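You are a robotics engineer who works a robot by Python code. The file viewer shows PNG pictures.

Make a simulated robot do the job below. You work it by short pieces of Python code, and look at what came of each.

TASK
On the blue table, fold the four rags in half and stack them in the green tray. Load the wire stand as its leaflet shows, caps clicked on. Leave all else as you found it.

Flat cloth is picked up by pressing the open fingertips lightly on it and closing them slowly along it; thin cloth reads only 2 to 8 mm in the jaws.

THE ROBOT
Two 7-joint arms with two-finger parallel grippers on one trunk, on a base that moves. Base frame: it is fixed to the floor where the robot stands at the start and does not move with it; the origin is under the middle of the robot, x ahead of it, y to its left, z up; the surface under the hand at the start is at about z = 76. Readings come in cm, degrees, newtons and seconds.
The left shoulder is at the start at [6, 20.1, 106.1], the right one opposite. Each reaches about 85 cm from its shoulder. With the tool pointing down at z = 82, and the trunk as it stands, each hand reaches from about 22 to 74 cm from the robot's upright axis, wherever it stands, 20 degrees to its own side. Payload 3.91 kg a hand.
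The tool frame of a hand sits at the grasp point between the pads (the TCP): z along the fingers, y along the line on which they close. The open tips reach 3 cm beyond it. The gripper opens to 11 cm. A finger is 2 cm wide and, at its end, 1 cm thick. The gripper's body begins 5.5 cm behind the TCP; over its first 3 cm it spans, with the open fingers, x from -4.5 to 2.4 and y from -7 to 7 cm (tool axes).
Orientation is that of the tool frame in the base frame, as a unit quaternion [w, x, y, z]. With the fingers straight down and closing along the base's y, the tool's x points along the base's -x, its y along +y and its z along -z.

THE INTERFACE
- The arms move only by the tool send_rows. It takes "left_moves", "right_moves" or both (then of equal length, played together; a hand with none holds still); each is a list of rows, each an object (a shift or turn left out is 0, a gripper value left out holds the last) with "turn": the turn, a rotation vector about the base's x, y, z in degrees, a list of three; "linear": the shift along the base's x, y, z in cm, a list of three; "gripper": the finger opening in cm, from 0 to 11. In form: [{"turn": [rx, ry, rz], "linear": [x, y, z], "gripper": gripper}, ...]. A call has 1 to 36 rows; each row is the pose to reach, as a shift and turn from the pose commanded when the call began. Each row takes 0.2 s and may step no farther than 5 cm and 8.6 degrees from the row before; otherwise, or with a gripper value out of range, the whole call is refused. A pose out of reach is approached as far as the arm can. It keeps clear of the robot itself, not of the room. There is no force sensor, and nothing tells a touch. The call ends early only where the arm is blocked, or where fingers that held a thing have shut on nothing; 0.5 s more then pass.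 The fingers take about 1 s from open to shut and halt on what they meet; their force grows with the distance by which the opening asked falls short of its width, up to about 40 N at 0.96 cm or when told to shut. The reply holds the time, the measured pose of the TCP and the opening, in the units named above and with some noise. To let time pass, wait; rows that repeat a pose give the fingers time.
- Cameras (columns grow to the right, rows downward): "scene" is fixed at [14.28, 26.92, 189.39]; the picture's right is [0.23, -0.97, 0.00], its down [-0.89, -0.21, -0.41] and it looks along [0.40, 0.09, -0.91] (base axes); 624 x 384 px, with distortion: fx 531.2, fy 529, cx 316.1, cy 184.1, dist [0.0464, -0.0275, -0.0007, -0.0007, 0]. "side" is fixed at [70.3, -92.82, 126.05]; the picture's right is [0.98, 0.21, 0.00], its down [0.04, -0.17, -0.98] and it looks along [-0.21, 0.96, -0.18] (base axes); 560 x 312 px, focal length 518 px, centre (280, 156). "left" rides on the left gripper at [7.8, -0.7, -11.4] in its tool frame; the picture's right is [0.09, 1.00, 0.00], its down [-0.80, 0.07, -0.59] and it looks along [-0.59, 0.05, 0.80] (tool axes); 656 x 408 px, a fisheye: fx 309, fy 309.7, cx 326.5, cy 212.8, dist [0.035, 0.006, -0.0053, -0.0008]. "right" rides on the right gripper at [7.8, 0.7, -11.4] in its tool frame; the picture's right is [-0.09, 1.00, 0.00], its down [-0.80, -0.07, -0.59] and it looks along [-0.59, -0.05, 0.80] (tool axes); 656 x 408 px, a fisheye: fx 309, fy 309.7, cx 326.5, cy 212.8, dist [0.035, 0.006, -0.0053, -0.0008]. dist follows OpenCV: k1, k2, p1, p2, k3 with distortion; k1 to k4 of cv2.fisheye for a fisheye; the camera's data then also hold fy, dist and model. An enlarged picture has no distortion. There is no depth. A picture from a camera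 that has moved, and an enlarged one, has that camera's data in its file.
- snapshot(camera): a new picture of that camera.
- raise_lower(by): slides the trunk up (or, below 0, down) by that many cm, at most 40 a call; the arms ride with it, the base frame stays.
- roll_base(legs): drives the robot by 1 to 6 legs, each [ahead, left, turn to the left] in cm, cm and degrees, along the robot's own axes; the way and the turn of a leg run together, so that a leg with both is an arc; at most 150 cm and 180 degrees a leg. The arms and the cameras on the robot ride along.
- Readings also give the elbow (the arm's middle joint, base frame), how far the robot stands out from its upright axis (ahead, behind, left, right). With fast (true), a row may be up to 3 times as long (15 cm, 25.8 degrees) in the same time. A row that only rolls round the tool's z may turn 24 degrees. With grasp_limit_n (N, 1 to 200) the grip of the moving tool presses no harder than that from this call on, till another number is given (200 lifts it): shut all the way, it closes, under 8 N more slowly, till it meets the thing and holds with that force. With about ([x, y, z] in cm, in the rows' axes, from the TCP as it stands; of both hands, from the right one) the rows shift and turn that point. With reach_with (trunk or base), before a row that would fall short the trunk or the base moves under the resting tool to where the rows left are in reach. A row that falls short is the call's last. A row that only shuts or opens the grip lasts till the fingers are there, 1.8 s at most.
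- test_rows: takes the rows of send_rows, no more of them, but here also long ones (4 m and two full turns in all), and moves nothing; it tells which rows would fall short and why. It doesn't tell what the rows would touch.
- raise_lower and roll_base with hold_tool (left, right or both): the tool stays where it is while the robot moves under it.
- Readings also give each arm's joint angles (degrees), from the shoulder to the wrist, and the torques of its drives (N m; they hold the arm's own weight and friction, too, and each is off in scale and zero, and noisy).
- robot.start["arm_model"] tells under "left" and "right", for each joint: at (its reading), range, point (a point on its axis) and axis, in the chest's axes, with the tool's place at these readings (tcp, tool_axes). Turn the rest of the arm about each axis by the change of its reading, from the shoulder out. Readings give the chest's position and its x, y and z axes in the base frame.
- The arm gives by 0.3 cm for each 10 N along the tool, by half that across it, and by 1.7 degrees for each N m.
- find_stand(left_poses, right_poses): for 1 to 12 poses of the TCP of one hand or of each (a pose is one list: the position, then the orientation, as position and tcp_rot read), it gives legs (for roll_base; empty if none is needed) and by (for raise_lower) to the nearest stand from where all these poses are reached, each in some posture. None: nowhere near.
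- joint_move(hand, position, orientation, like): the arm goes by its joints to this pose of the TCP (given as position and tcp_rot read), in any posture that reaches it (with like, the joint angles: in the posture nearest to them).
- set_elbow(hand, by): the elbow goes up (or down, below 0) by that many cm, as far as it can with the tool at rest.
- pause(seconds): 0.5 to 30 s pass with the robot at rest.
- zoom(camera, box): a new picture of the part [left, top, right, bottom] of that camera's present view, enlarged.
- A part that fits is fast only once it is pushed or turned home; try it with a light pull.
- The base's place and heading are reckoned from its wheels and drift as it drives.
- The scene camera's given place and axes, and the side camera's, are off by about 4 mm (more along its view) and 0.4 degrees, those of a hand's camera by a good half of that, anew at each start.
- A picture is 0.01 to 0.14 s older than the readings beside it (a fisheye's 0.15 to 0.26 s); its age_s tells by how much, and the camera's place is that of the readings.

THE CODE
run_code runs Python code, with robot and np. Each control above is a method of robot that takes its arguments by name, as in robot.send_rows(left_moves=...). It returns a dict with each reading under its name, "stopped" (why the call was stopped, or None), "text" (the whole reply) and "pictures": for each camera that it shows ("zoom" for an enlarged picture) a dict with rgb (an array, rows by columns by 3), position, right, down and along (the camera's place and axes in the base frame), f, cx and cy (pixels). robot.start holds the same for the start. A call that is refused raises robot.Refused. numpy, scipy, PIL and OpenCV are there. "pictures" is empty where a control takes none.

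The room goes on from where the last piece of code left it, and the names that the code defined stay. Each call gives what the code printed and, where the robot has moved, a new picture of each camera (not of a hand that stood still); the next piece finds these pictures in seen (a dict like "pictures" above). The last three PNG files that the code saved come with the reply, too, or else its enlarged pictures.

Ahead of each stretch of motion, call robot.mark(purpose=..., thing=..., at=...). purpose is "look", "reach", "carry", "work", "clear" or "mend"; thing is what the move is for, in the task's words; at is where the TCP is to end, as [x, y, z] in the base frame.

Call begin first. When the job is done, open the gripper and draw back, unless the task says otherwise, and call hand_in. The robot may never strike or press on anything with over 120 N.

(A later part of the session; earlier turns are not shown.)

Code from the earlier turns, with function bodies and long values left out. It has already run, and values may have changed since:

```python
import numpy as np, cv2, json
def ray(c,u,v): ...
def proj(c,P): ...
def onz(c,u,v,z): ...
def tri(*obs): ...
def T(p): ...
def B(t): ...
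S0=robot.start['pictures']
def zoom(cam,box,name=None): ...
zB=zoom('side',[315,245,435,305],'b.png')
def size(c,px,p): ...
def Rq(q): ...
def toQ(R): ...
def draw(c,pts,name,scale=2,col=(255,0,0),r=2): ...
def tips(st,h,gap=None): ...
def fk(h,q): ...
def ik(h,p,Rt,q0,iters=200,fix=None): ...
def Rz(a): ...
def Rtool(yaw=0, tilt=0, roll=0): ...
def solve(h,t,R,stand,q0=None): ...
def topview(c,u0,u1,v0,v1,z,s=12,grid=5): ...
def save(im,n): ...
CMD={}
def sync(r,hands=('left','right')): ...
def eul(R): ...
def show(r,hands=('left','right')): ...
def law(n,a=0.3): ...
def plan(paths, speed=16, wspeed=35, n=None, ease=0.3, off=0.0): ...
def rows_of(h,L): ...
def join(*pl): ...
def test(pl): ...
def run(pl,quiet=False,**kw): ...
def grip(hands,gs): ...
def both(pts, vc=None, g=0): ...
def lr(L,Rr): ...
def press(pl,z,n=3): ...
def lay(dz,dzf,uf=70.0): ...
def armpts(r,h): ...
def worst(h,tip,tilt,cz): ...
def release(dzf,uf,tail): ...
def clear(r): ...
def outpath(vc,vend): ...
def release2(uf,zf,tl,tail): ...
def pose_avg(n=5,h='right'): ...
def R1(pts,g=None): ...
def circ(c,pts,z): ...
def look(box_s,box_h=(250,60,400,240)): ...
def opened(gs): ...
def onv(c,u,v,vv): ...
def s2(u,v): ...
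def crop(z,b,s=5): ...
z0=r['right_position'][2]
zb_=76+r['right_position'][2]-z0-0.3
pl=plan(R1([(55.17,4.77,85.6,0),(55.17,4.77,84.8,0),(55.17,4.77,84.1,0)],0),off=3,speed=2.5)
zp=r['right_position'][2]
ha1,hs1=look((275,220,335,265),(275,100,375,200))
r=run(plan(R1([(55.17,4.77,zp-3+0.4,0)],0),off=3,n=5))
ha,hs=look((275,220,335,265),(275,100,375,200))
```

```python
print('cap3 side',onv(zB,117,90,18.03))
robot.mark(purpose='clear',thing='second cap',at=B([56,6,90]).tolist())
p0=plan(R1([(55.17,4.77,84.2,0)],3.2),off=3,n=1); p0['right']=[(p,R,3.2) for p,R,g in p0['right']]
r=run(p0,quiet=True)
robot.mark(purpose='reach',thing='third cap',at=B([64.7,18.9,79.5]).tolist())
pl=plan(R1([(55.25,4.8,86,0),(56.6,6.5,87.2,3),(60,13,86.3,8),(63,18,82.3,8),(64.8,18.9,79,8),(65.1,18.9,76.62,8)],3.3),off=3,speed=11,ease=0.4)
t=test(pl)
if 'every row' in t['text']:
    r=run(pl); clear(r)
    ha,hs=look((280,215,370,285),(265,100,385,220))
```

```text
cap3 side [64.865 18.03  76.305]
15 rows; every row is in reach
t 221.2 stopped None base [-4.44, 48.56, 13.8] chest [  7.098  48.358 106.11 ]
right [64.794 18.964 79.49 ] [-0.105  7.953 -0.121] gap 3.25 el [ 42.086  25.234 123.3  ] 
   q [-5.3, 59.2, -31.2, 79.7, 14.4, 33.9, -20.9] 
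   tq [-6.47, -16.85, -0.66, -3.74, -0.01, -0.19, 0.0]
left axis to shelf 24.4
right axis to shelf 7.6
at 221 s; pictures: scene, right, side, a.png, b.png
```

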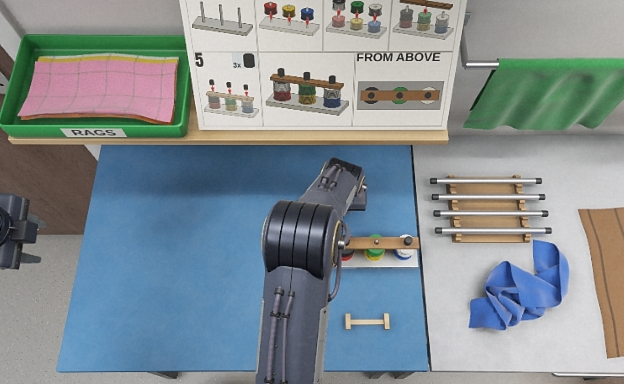

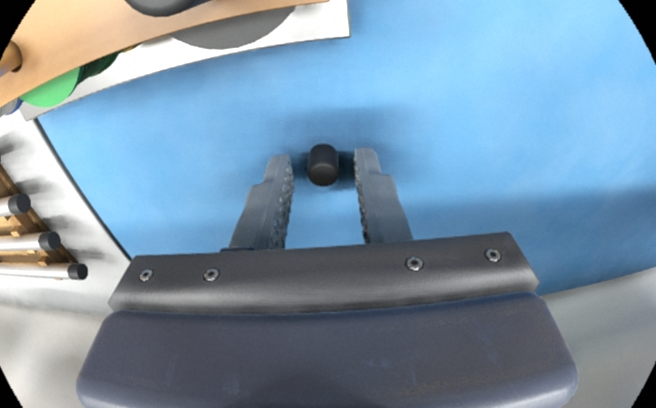

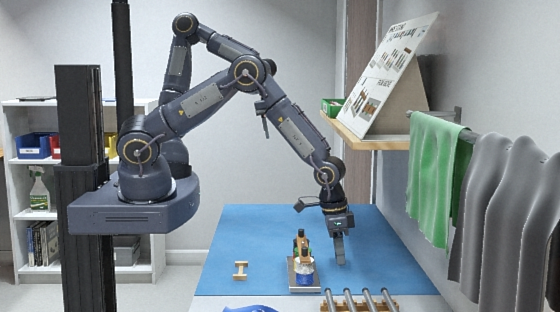

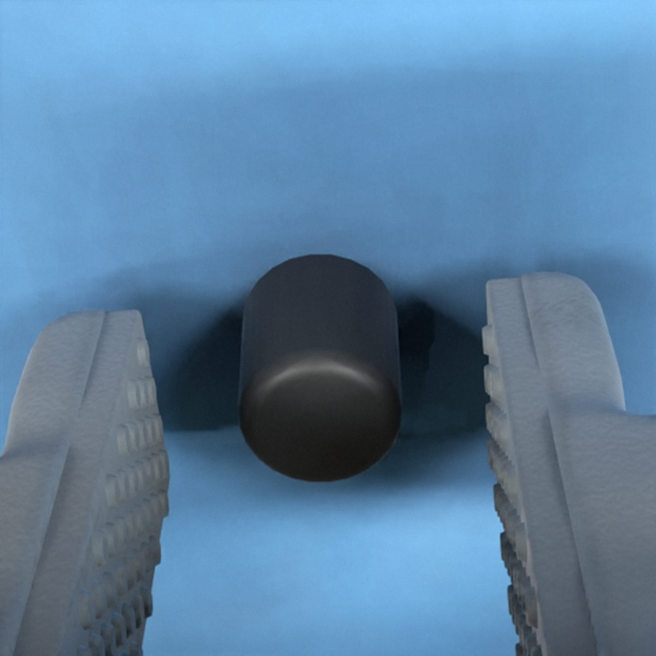

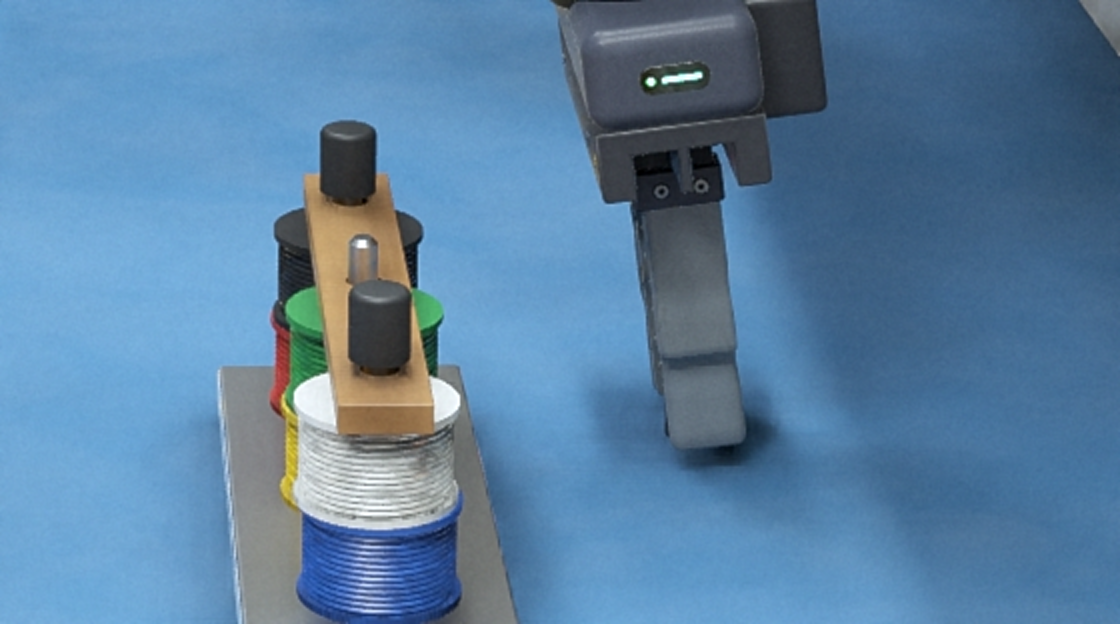

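```python
print('finger',onv(hs,*s2(706.5,435),15.35),'rod M',onv(hs,*s2(363,240),10.36))
r=run(grip(['right'],[1.7,0.0]),grasp_limit_n=40)
z0=r['right_position'][2]
zg=zoom('side',[310,230,370,275]); save(cv2.resize(zg['rgb'],None,fx=2,fy=2,interpolation=cv2.INTER_CUBIC),'c.png')
if 1.3<r['right_finger_gap']<1.7:
    robot.mark(purpose='carry',thing='third cap onto the middle rod',at=B([54.85,11.2,87.2]).tolist())
    pl=plan(R1([(64.7,18.7,79,8),(62,16.3,83.2,8),(59.3,13,86.6,8),(56.8,11.5,87.15,8),(55.24,11.17,86.8,8)],0),off=3,speed=11,ease=0.45)
    r=run(pl)
    ha,hs=look((272,215,332,260),(275,100,375,200))
```

```text
finger [64.831 15.35  76.611] rod M [54.856 10.36  84.173]
t 222.4 stopped None base [-4.44, 48.56, 13.8] chest [  7.088  48.361 106.11 ]
right [64.761 18.952 79.52 ] [-0.102  7.726 -0.094] gap 1.49 el [ 42.086  25.234 123.3  ] 
   q [-5.3, 59.2, -31.3, 79.7, 14.4, 34.1, -20.8] 
   tq [-6.97, -15.99, -1.2, -4.19, 0.02, -0.22, 0.03]
t 224.9 stopped None base [-4.44, 48.56, 13.8] chest [  7.04   48.331 106.11 ]
right [54.86  11.262 89.68 ] [-0.096  7.853  0.007] gap 1.49 el [ 32.551  20.499 132.7  ] 
   q [-4.6, 34.9, -36.0, 98.4, 7.7, 36.5, -29.5] 
   tq [-4.91, -12.1, -0.59, -3.99, -0.06, -0.22, -0.01]
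at 225 s; pictures: scene, right, side, c.png, a.png, b.png
```

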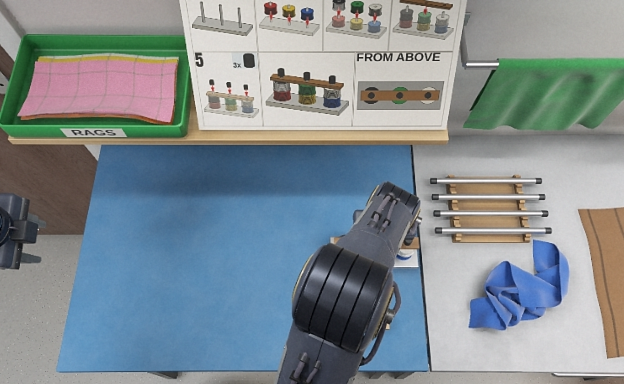

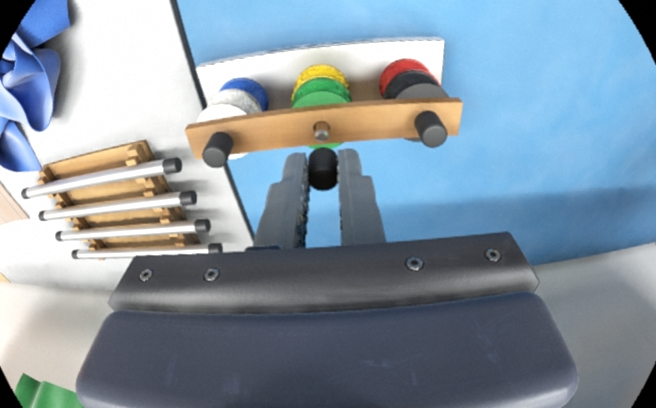

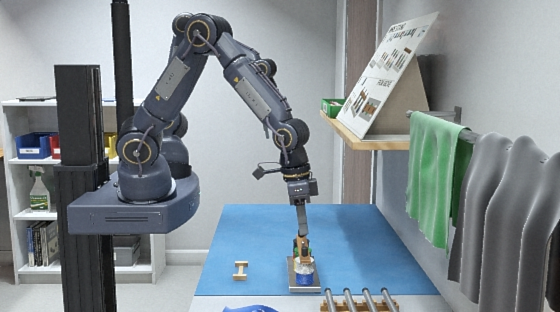

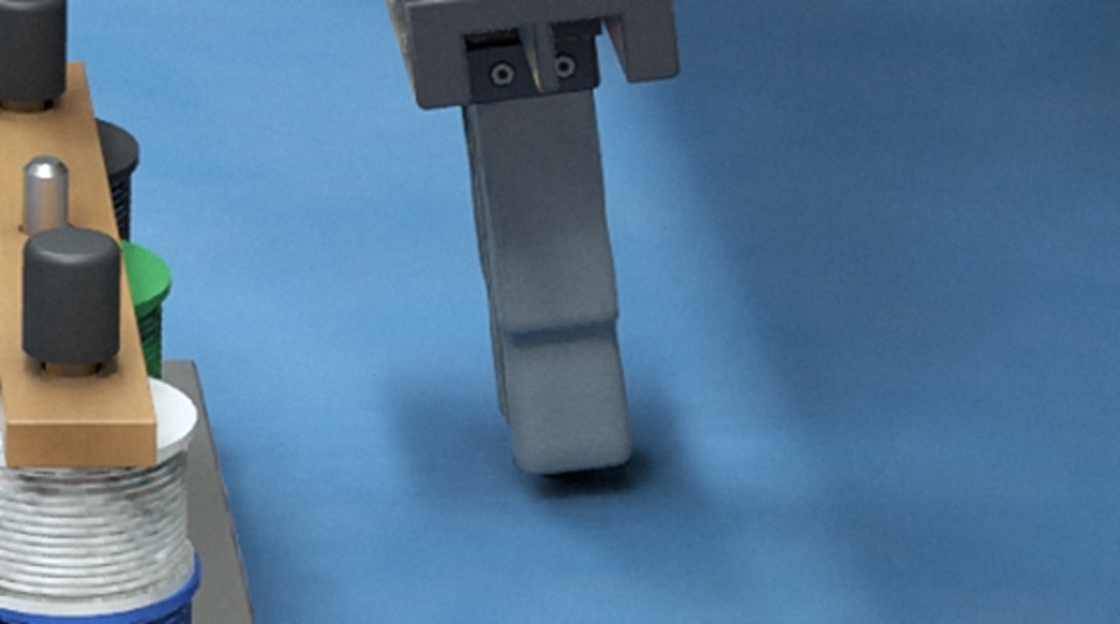

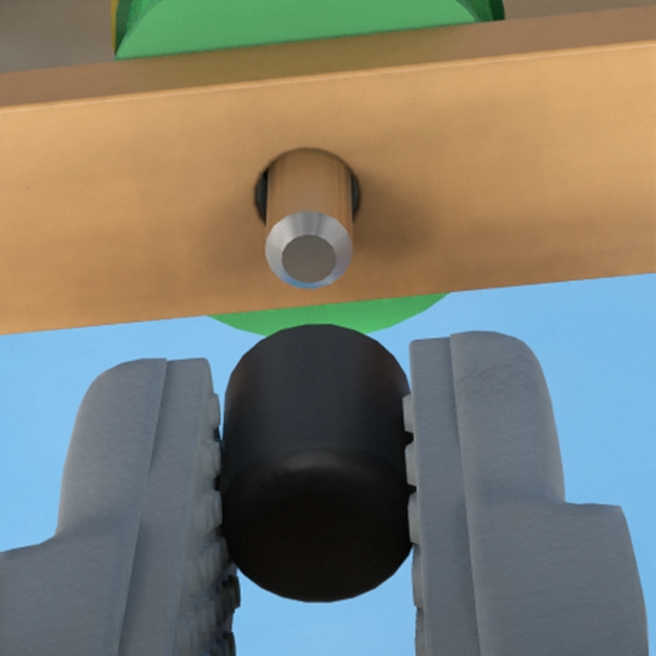

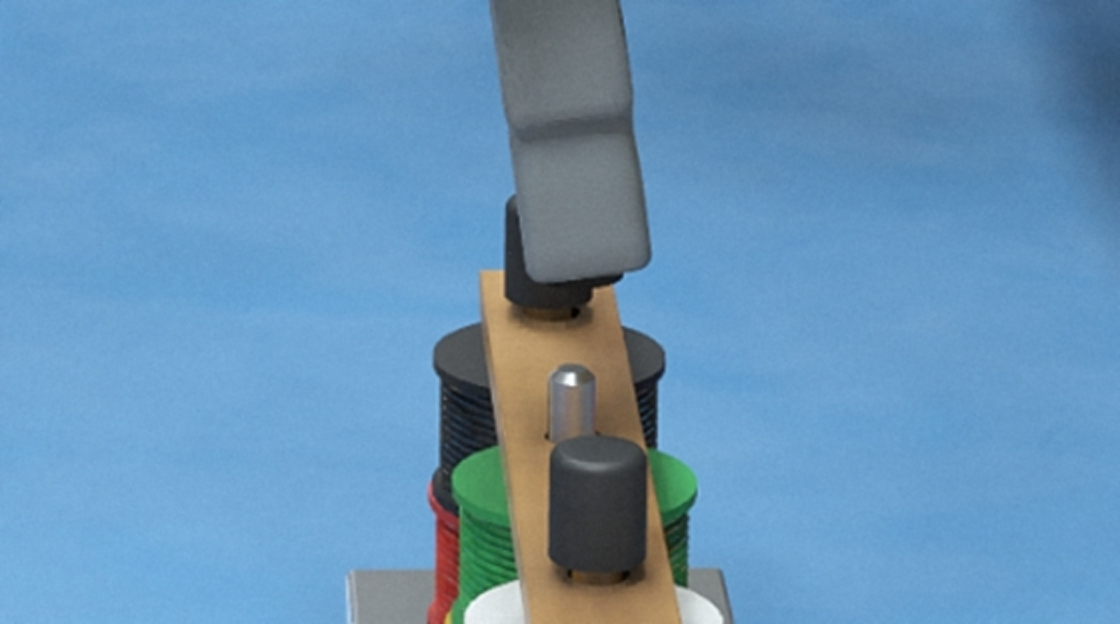

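```python
zb_=76+r['right_position'][2]-z0-0.3
print('rod',T(onz(ha,308.5,259.5,84.2)),circ(ha,[(265,250),(353,247),(309,211),(279,222),(340,221)],84.05))
print('cap bottom',circ(ha,[(318,324),(262,340),(372,340),(234,368),(400,368),(225,392)],zb_))
print('side cap right edge',onv(hs,*s2(623.5,270),10.4),'rod',onv(hs,*s2(572.5,371),10.36),'cap2 edges',onv(hs,*s2(549,530),3.9),onv(hs,*s2(646,530),3.9),'finger',onv(hs,*s2(589,265),8.63),onv(zg,*s2(572.5,455),16.3))
```

```text
rod [54.725 11.061 84.2  ] (array([54.724, 11.07 ]), 0.811)
cap bottom (array([55.172, 11.086]), 1.602)
side cap right edge [55.715 10.4   85.991] rod [54.858 10.36  84.211] cap2 edges [54.076  3.9   83.832] [55.647  3.9   83.82 ] finger [55.007  8.63  86.69 ] [64.832 16.3   76.483]
at 225 s; pictures: none, as the robot has not moved
```

```python
r=run(plan(R1([(55.18,11.15,85.55,8)],0),off=3,n=4))
ha,hs=look((272,215,332,260),(275,100,375,200))
```

```text
t 226.0 stopped None base [-4.44, 48.56, 13.8] chest [  7.05   48.329 106.11 ]
right [54.837 11.165 88.42 ] [-0.095  7.739  0.02 ] gap 1.49 el [ 33.209  20.241 132.1  ] 
   q [-3.2, 36.2, -35.1, 98.6, 8.4, 34.8, -30.3] 
   tq [-5.15, -12.41, -0.41, -3.18, 0.01, -0.23, -0.06]
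at 226 s; pictures: scene, right, side, a.png, b.png
```

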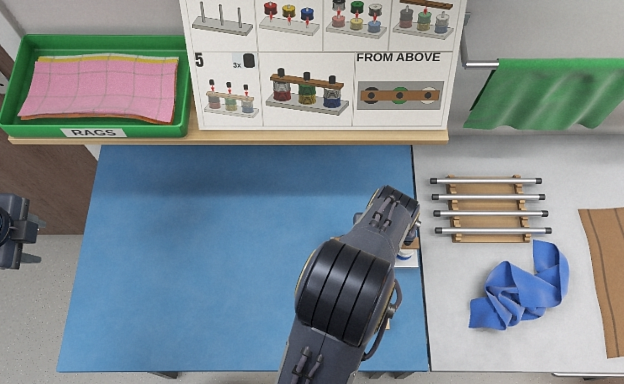

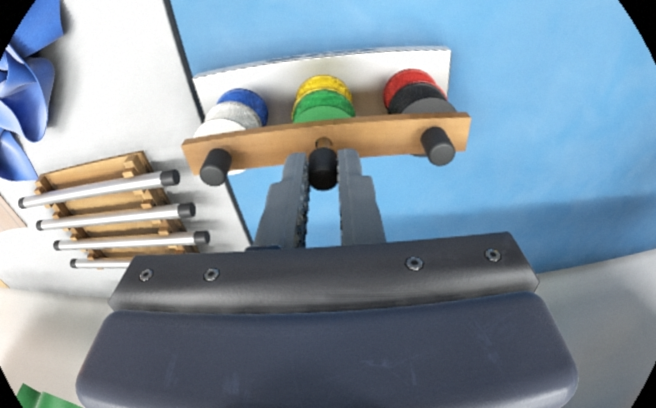

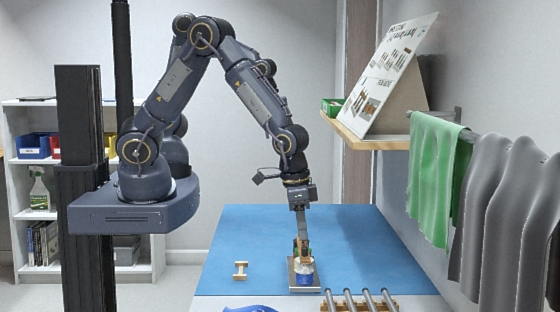

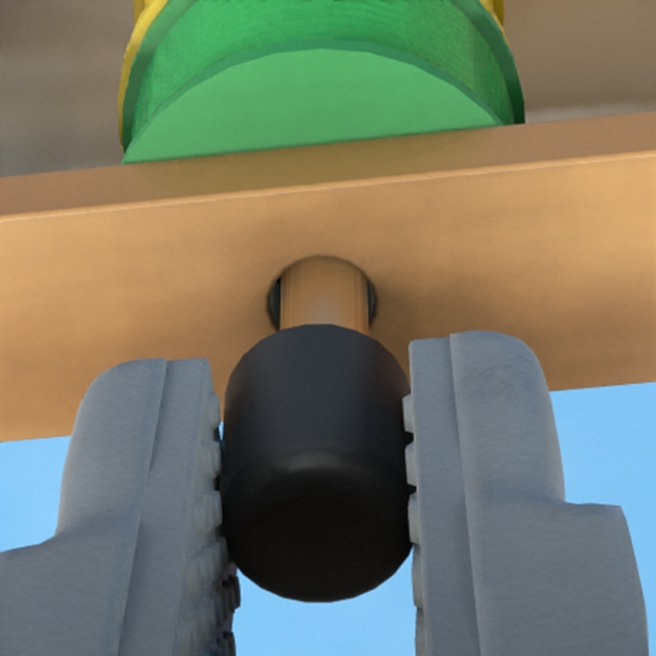

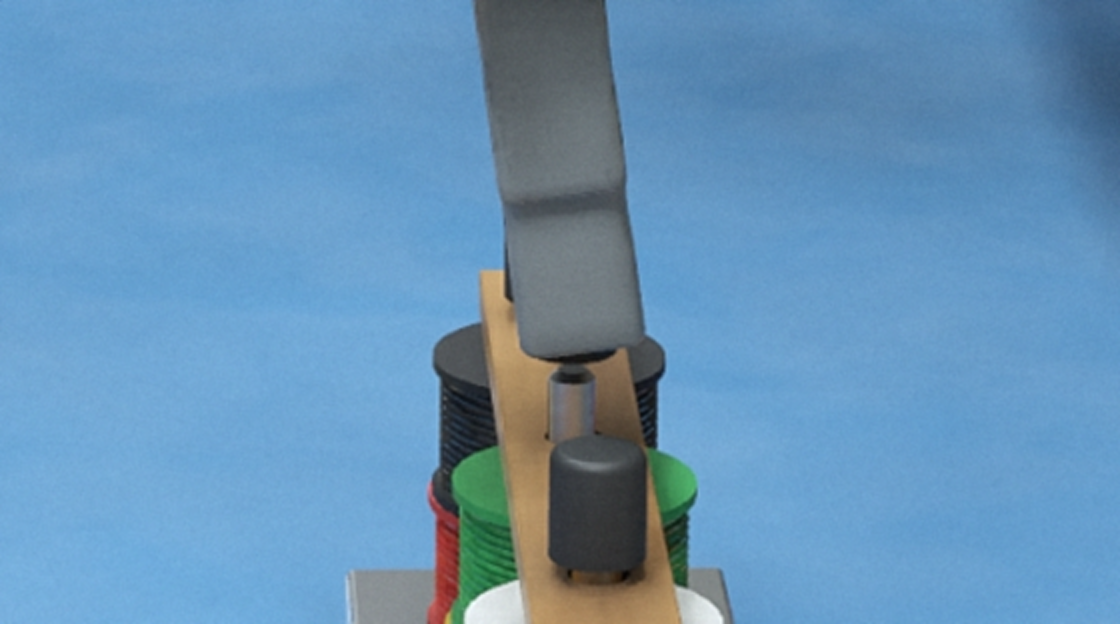

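```python
r=run(plan(R1([(55.18,11.21,85.1,8),(55.18,11.21,84.2,8)],0),off=3,n=4)); cb=76+r['right_position'][2]-z0; print('cap bottom',cb)
if cb<83.9:
    robot.mark(purpose='work',thing='third cap: press home',at=B([54.8,11.2,87.2]).tolist())
    r=run(plan(R1([(55.17,11.21,83.2,8)],0),off=3,n=5)); print('cap bottom if unslipped',76+r['right_position'][2]-z0)
    zp=r['right_position'][2]
    ha1,hs1=look((272,215,332,260),(275,100,375,200))
    robot.mark(purpose='work',thing='third cap: light pull',at=B([54.8,11.2,zp+0.3]).tolist())
    r=run(plan(R1([(55.18,11.21,zp-2.97+0.4,8)],0),off=3,n=5)); print('cmd',T(CMD['right'][0]))
ha,hs=look((272,215,332,260),(275,100,375,200))
```

```text
t 227.0 stopped None base [-4.44, 48.56, 13.8] chest [  7.025  48.355 106.12 ]
right [54.836 11.247 87.26 ] [-0.103  7.84  -0.108] gap 1.49 el [ 33.891  20.081 131.6  ] 
   q [-2.0, 37.6, -34.1, 98.8, 9.0, 33.0, -30.8] 
   tq [-4.33, -10.13, 0.03, -2.88, 0.0, -0.21, -0.04]
cap bottom 83.74
t 228.2 stopped None base [-4.45, 48.56, 13.8] chest [  6.878  48.43  106.15 ]
right [54.853 11.233 87.16 ] [-0.228  8.054 -0.257] gap 1.49 el [ 33.965  19.961 131.4  ] 
   q [-1.7, 37.9, -33.9, 98.6, 9.2, 32.5, -30.8] 
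   tq [-2.18, -2.21, 0.78, 1.57, 0.1, -0.22, 0.03]
cap bottom if unslipped 83.64
t 229.4 stopped None base [-4.43, 48.56, 13.8] chest [  7.111  48.283 106.08 ]
right [54.882 11.226 87.15 ] [-0.11   7.713 -0.209] gap 1.49 el [ 33.891  20.081 131.5  ] 
   q [-2.1, 37.6, -34.1, 98.9, 8.8, 32.9, -30.5] 
   tq [-7.59, -16.23, 0.59, -4.37, 0.23, 0.17, 0.11]
cmd [54.762 11.21  87.561]
at 229 s; pictures: scene, right, side, a.png, b.png
```

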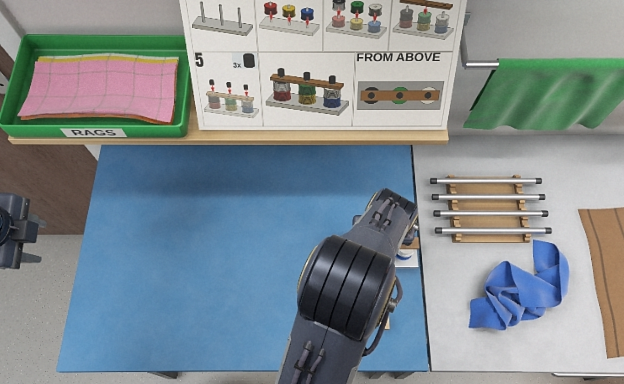

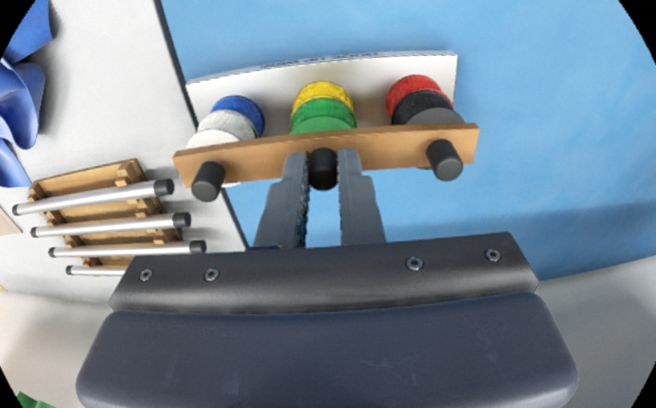

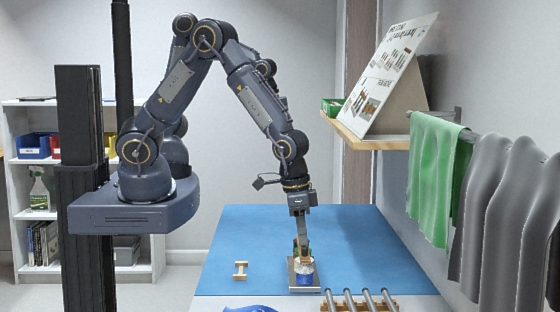

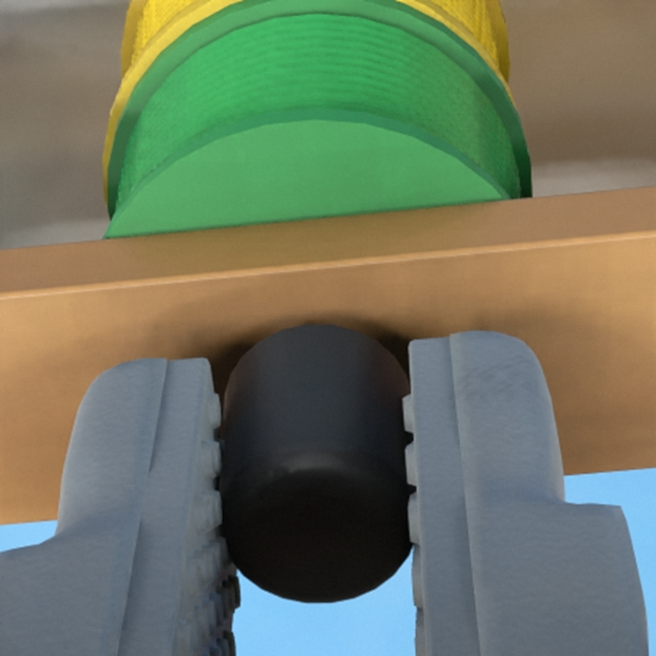

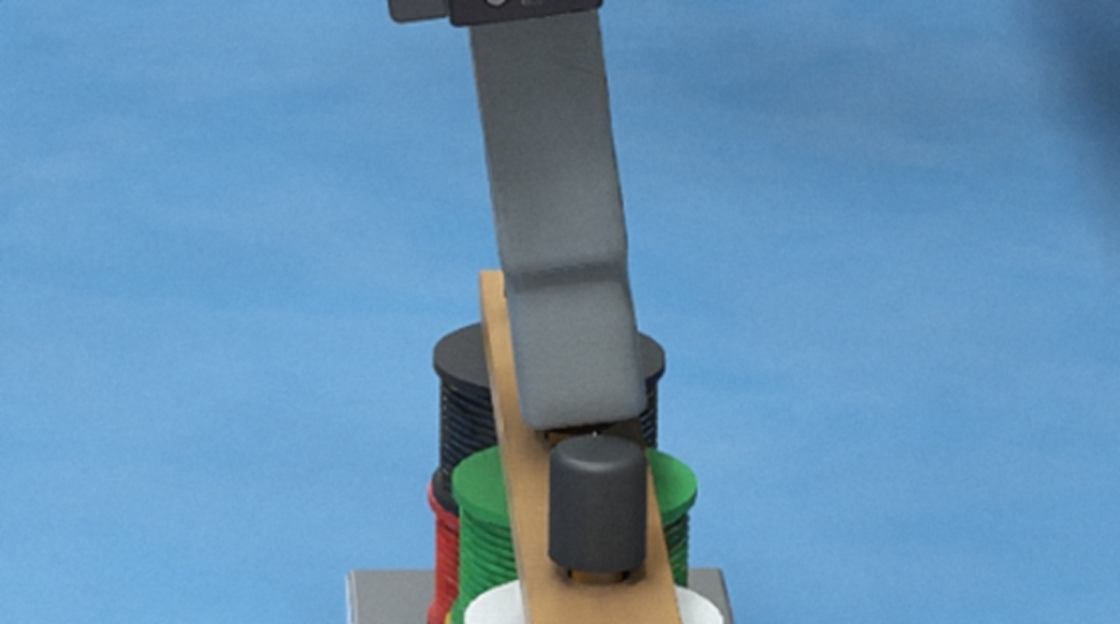

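```python
robot.mark(purpose='clear',thing='third cap',at=B([42,-1,100]).tolist())
p0=plan(R1([(55.18,11.21,84.3,8)],3.4),off=3,n=1); p0['right']=[(p,R,3.4) for p,R,g in p0['right']]
r=run(p0,quiet=True)
pl=plan(R1([(55.0,11.2,87.5,8,0,3.6),(51,8,93,7,0,6),(42,-1,97,5,0,8)]),off=3,speed=16)
t=test(pl)
r=run(pl)
zoom('scene',[320,215,430,290],'a.png')
zoom('side',[262,218,352,298],'b.png')
zoom('scene',[0,20,220,150],'c.png');
```

```text
10 rows; every row is in reach
t 232.7 stopped None base [-4.44, 48.56, 13.8] chest [  7.001  48.299 106.06 ]
right [41.817 -0.969 99.91 ] [0.124 4.977 0.121] gap 7.81 el [ 20.512  16.958 137.1  ] 
   q [1.0, 12.3, -46.7, 99.3, -1.5, 54.2, -45.2] 
   tq [-3.68, -6.91, -0.09, -5.28, 0.01, -0.13, 0.06]
at 233 s; pictures: scene, right, side, a.png, b.png, c.png
```

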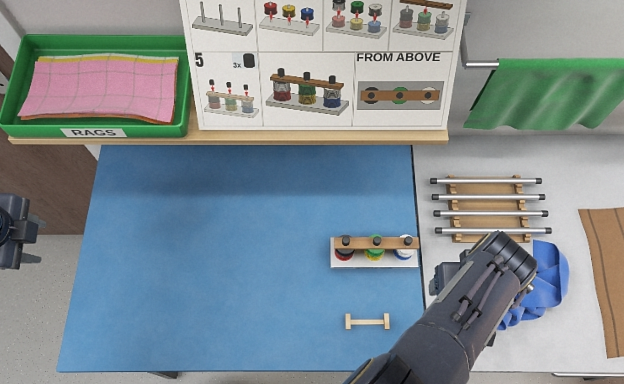

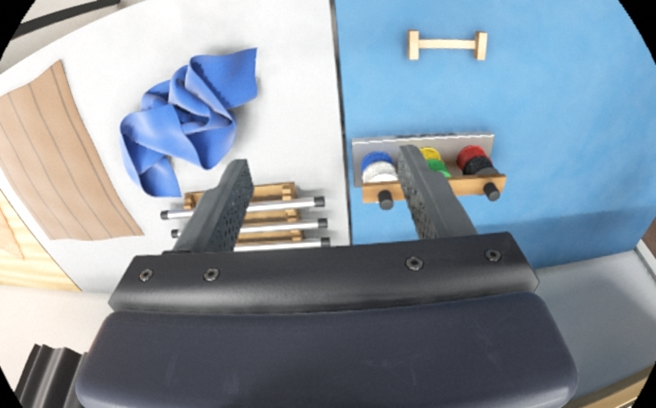

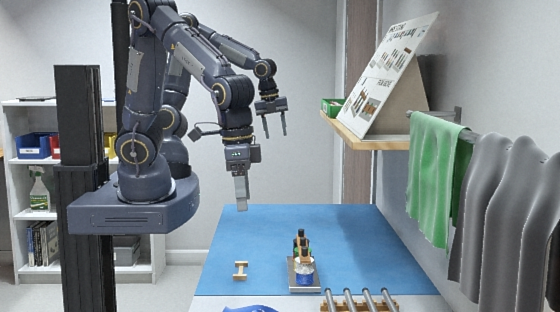

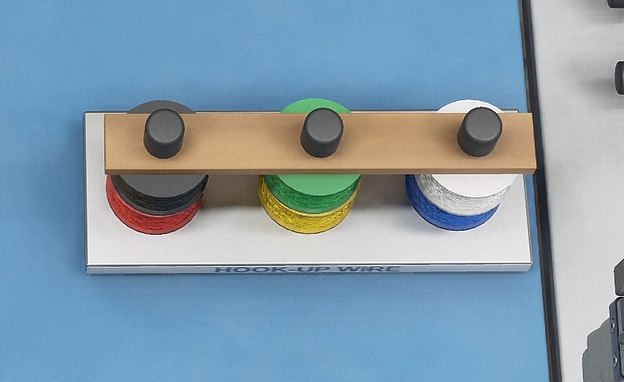

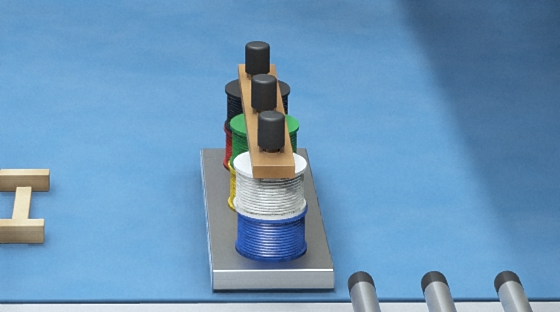

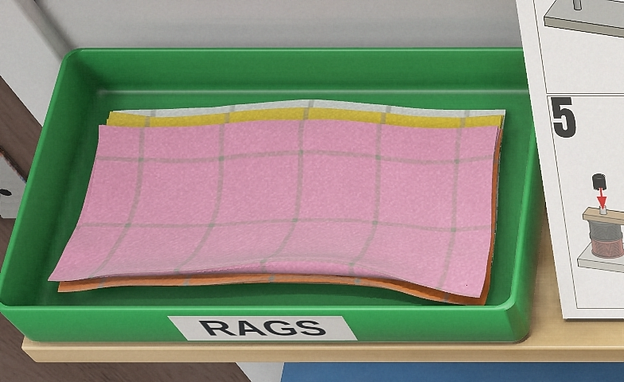

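```python
a=S0['scene']['rgb'].astype(float); b=robot.snapshot(camera='scene')['pictures']['scene']['rgb'].astype(float)
b*=np.median(a[:120,200:460])/np.median(b[:120,200:460])
save(cv2.resize(np.clip(np.abs(a-b)*3,0,255).astype(np.uint8),None,fx=2,fy=2),'a.png')
zq=zoom('side',[262,218,352,298])
for uv,vv in [((257.5,46),16.8),((264,79),10.36),((271.5,116),3.9)]: print('cap top',onv(zq,*uv,vv))
```

```text
cap top [54.85  16.8   85.012]
cap top [54.86  10.36  85.069]
cap top [54.885  3.9   85.109]
at 233 s; pictures: a.png
```

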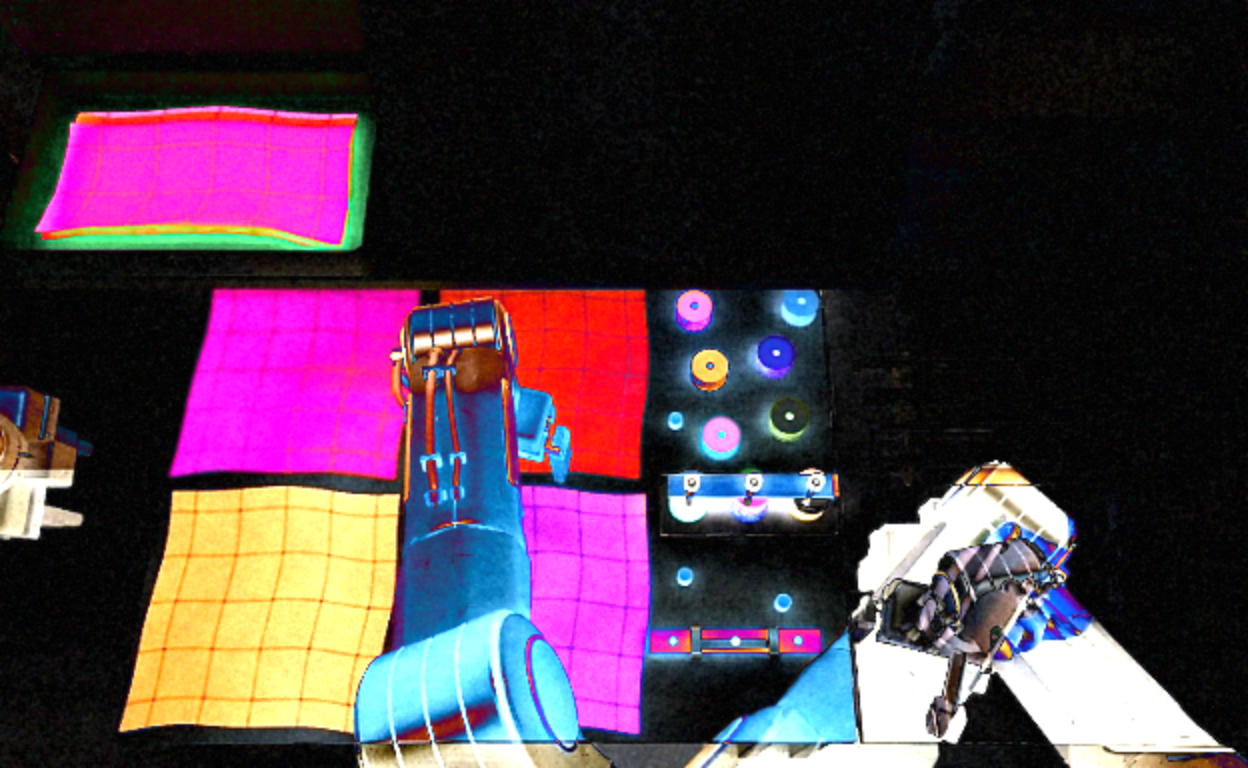

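Request:
hand_in()

```text
Handed in.
```

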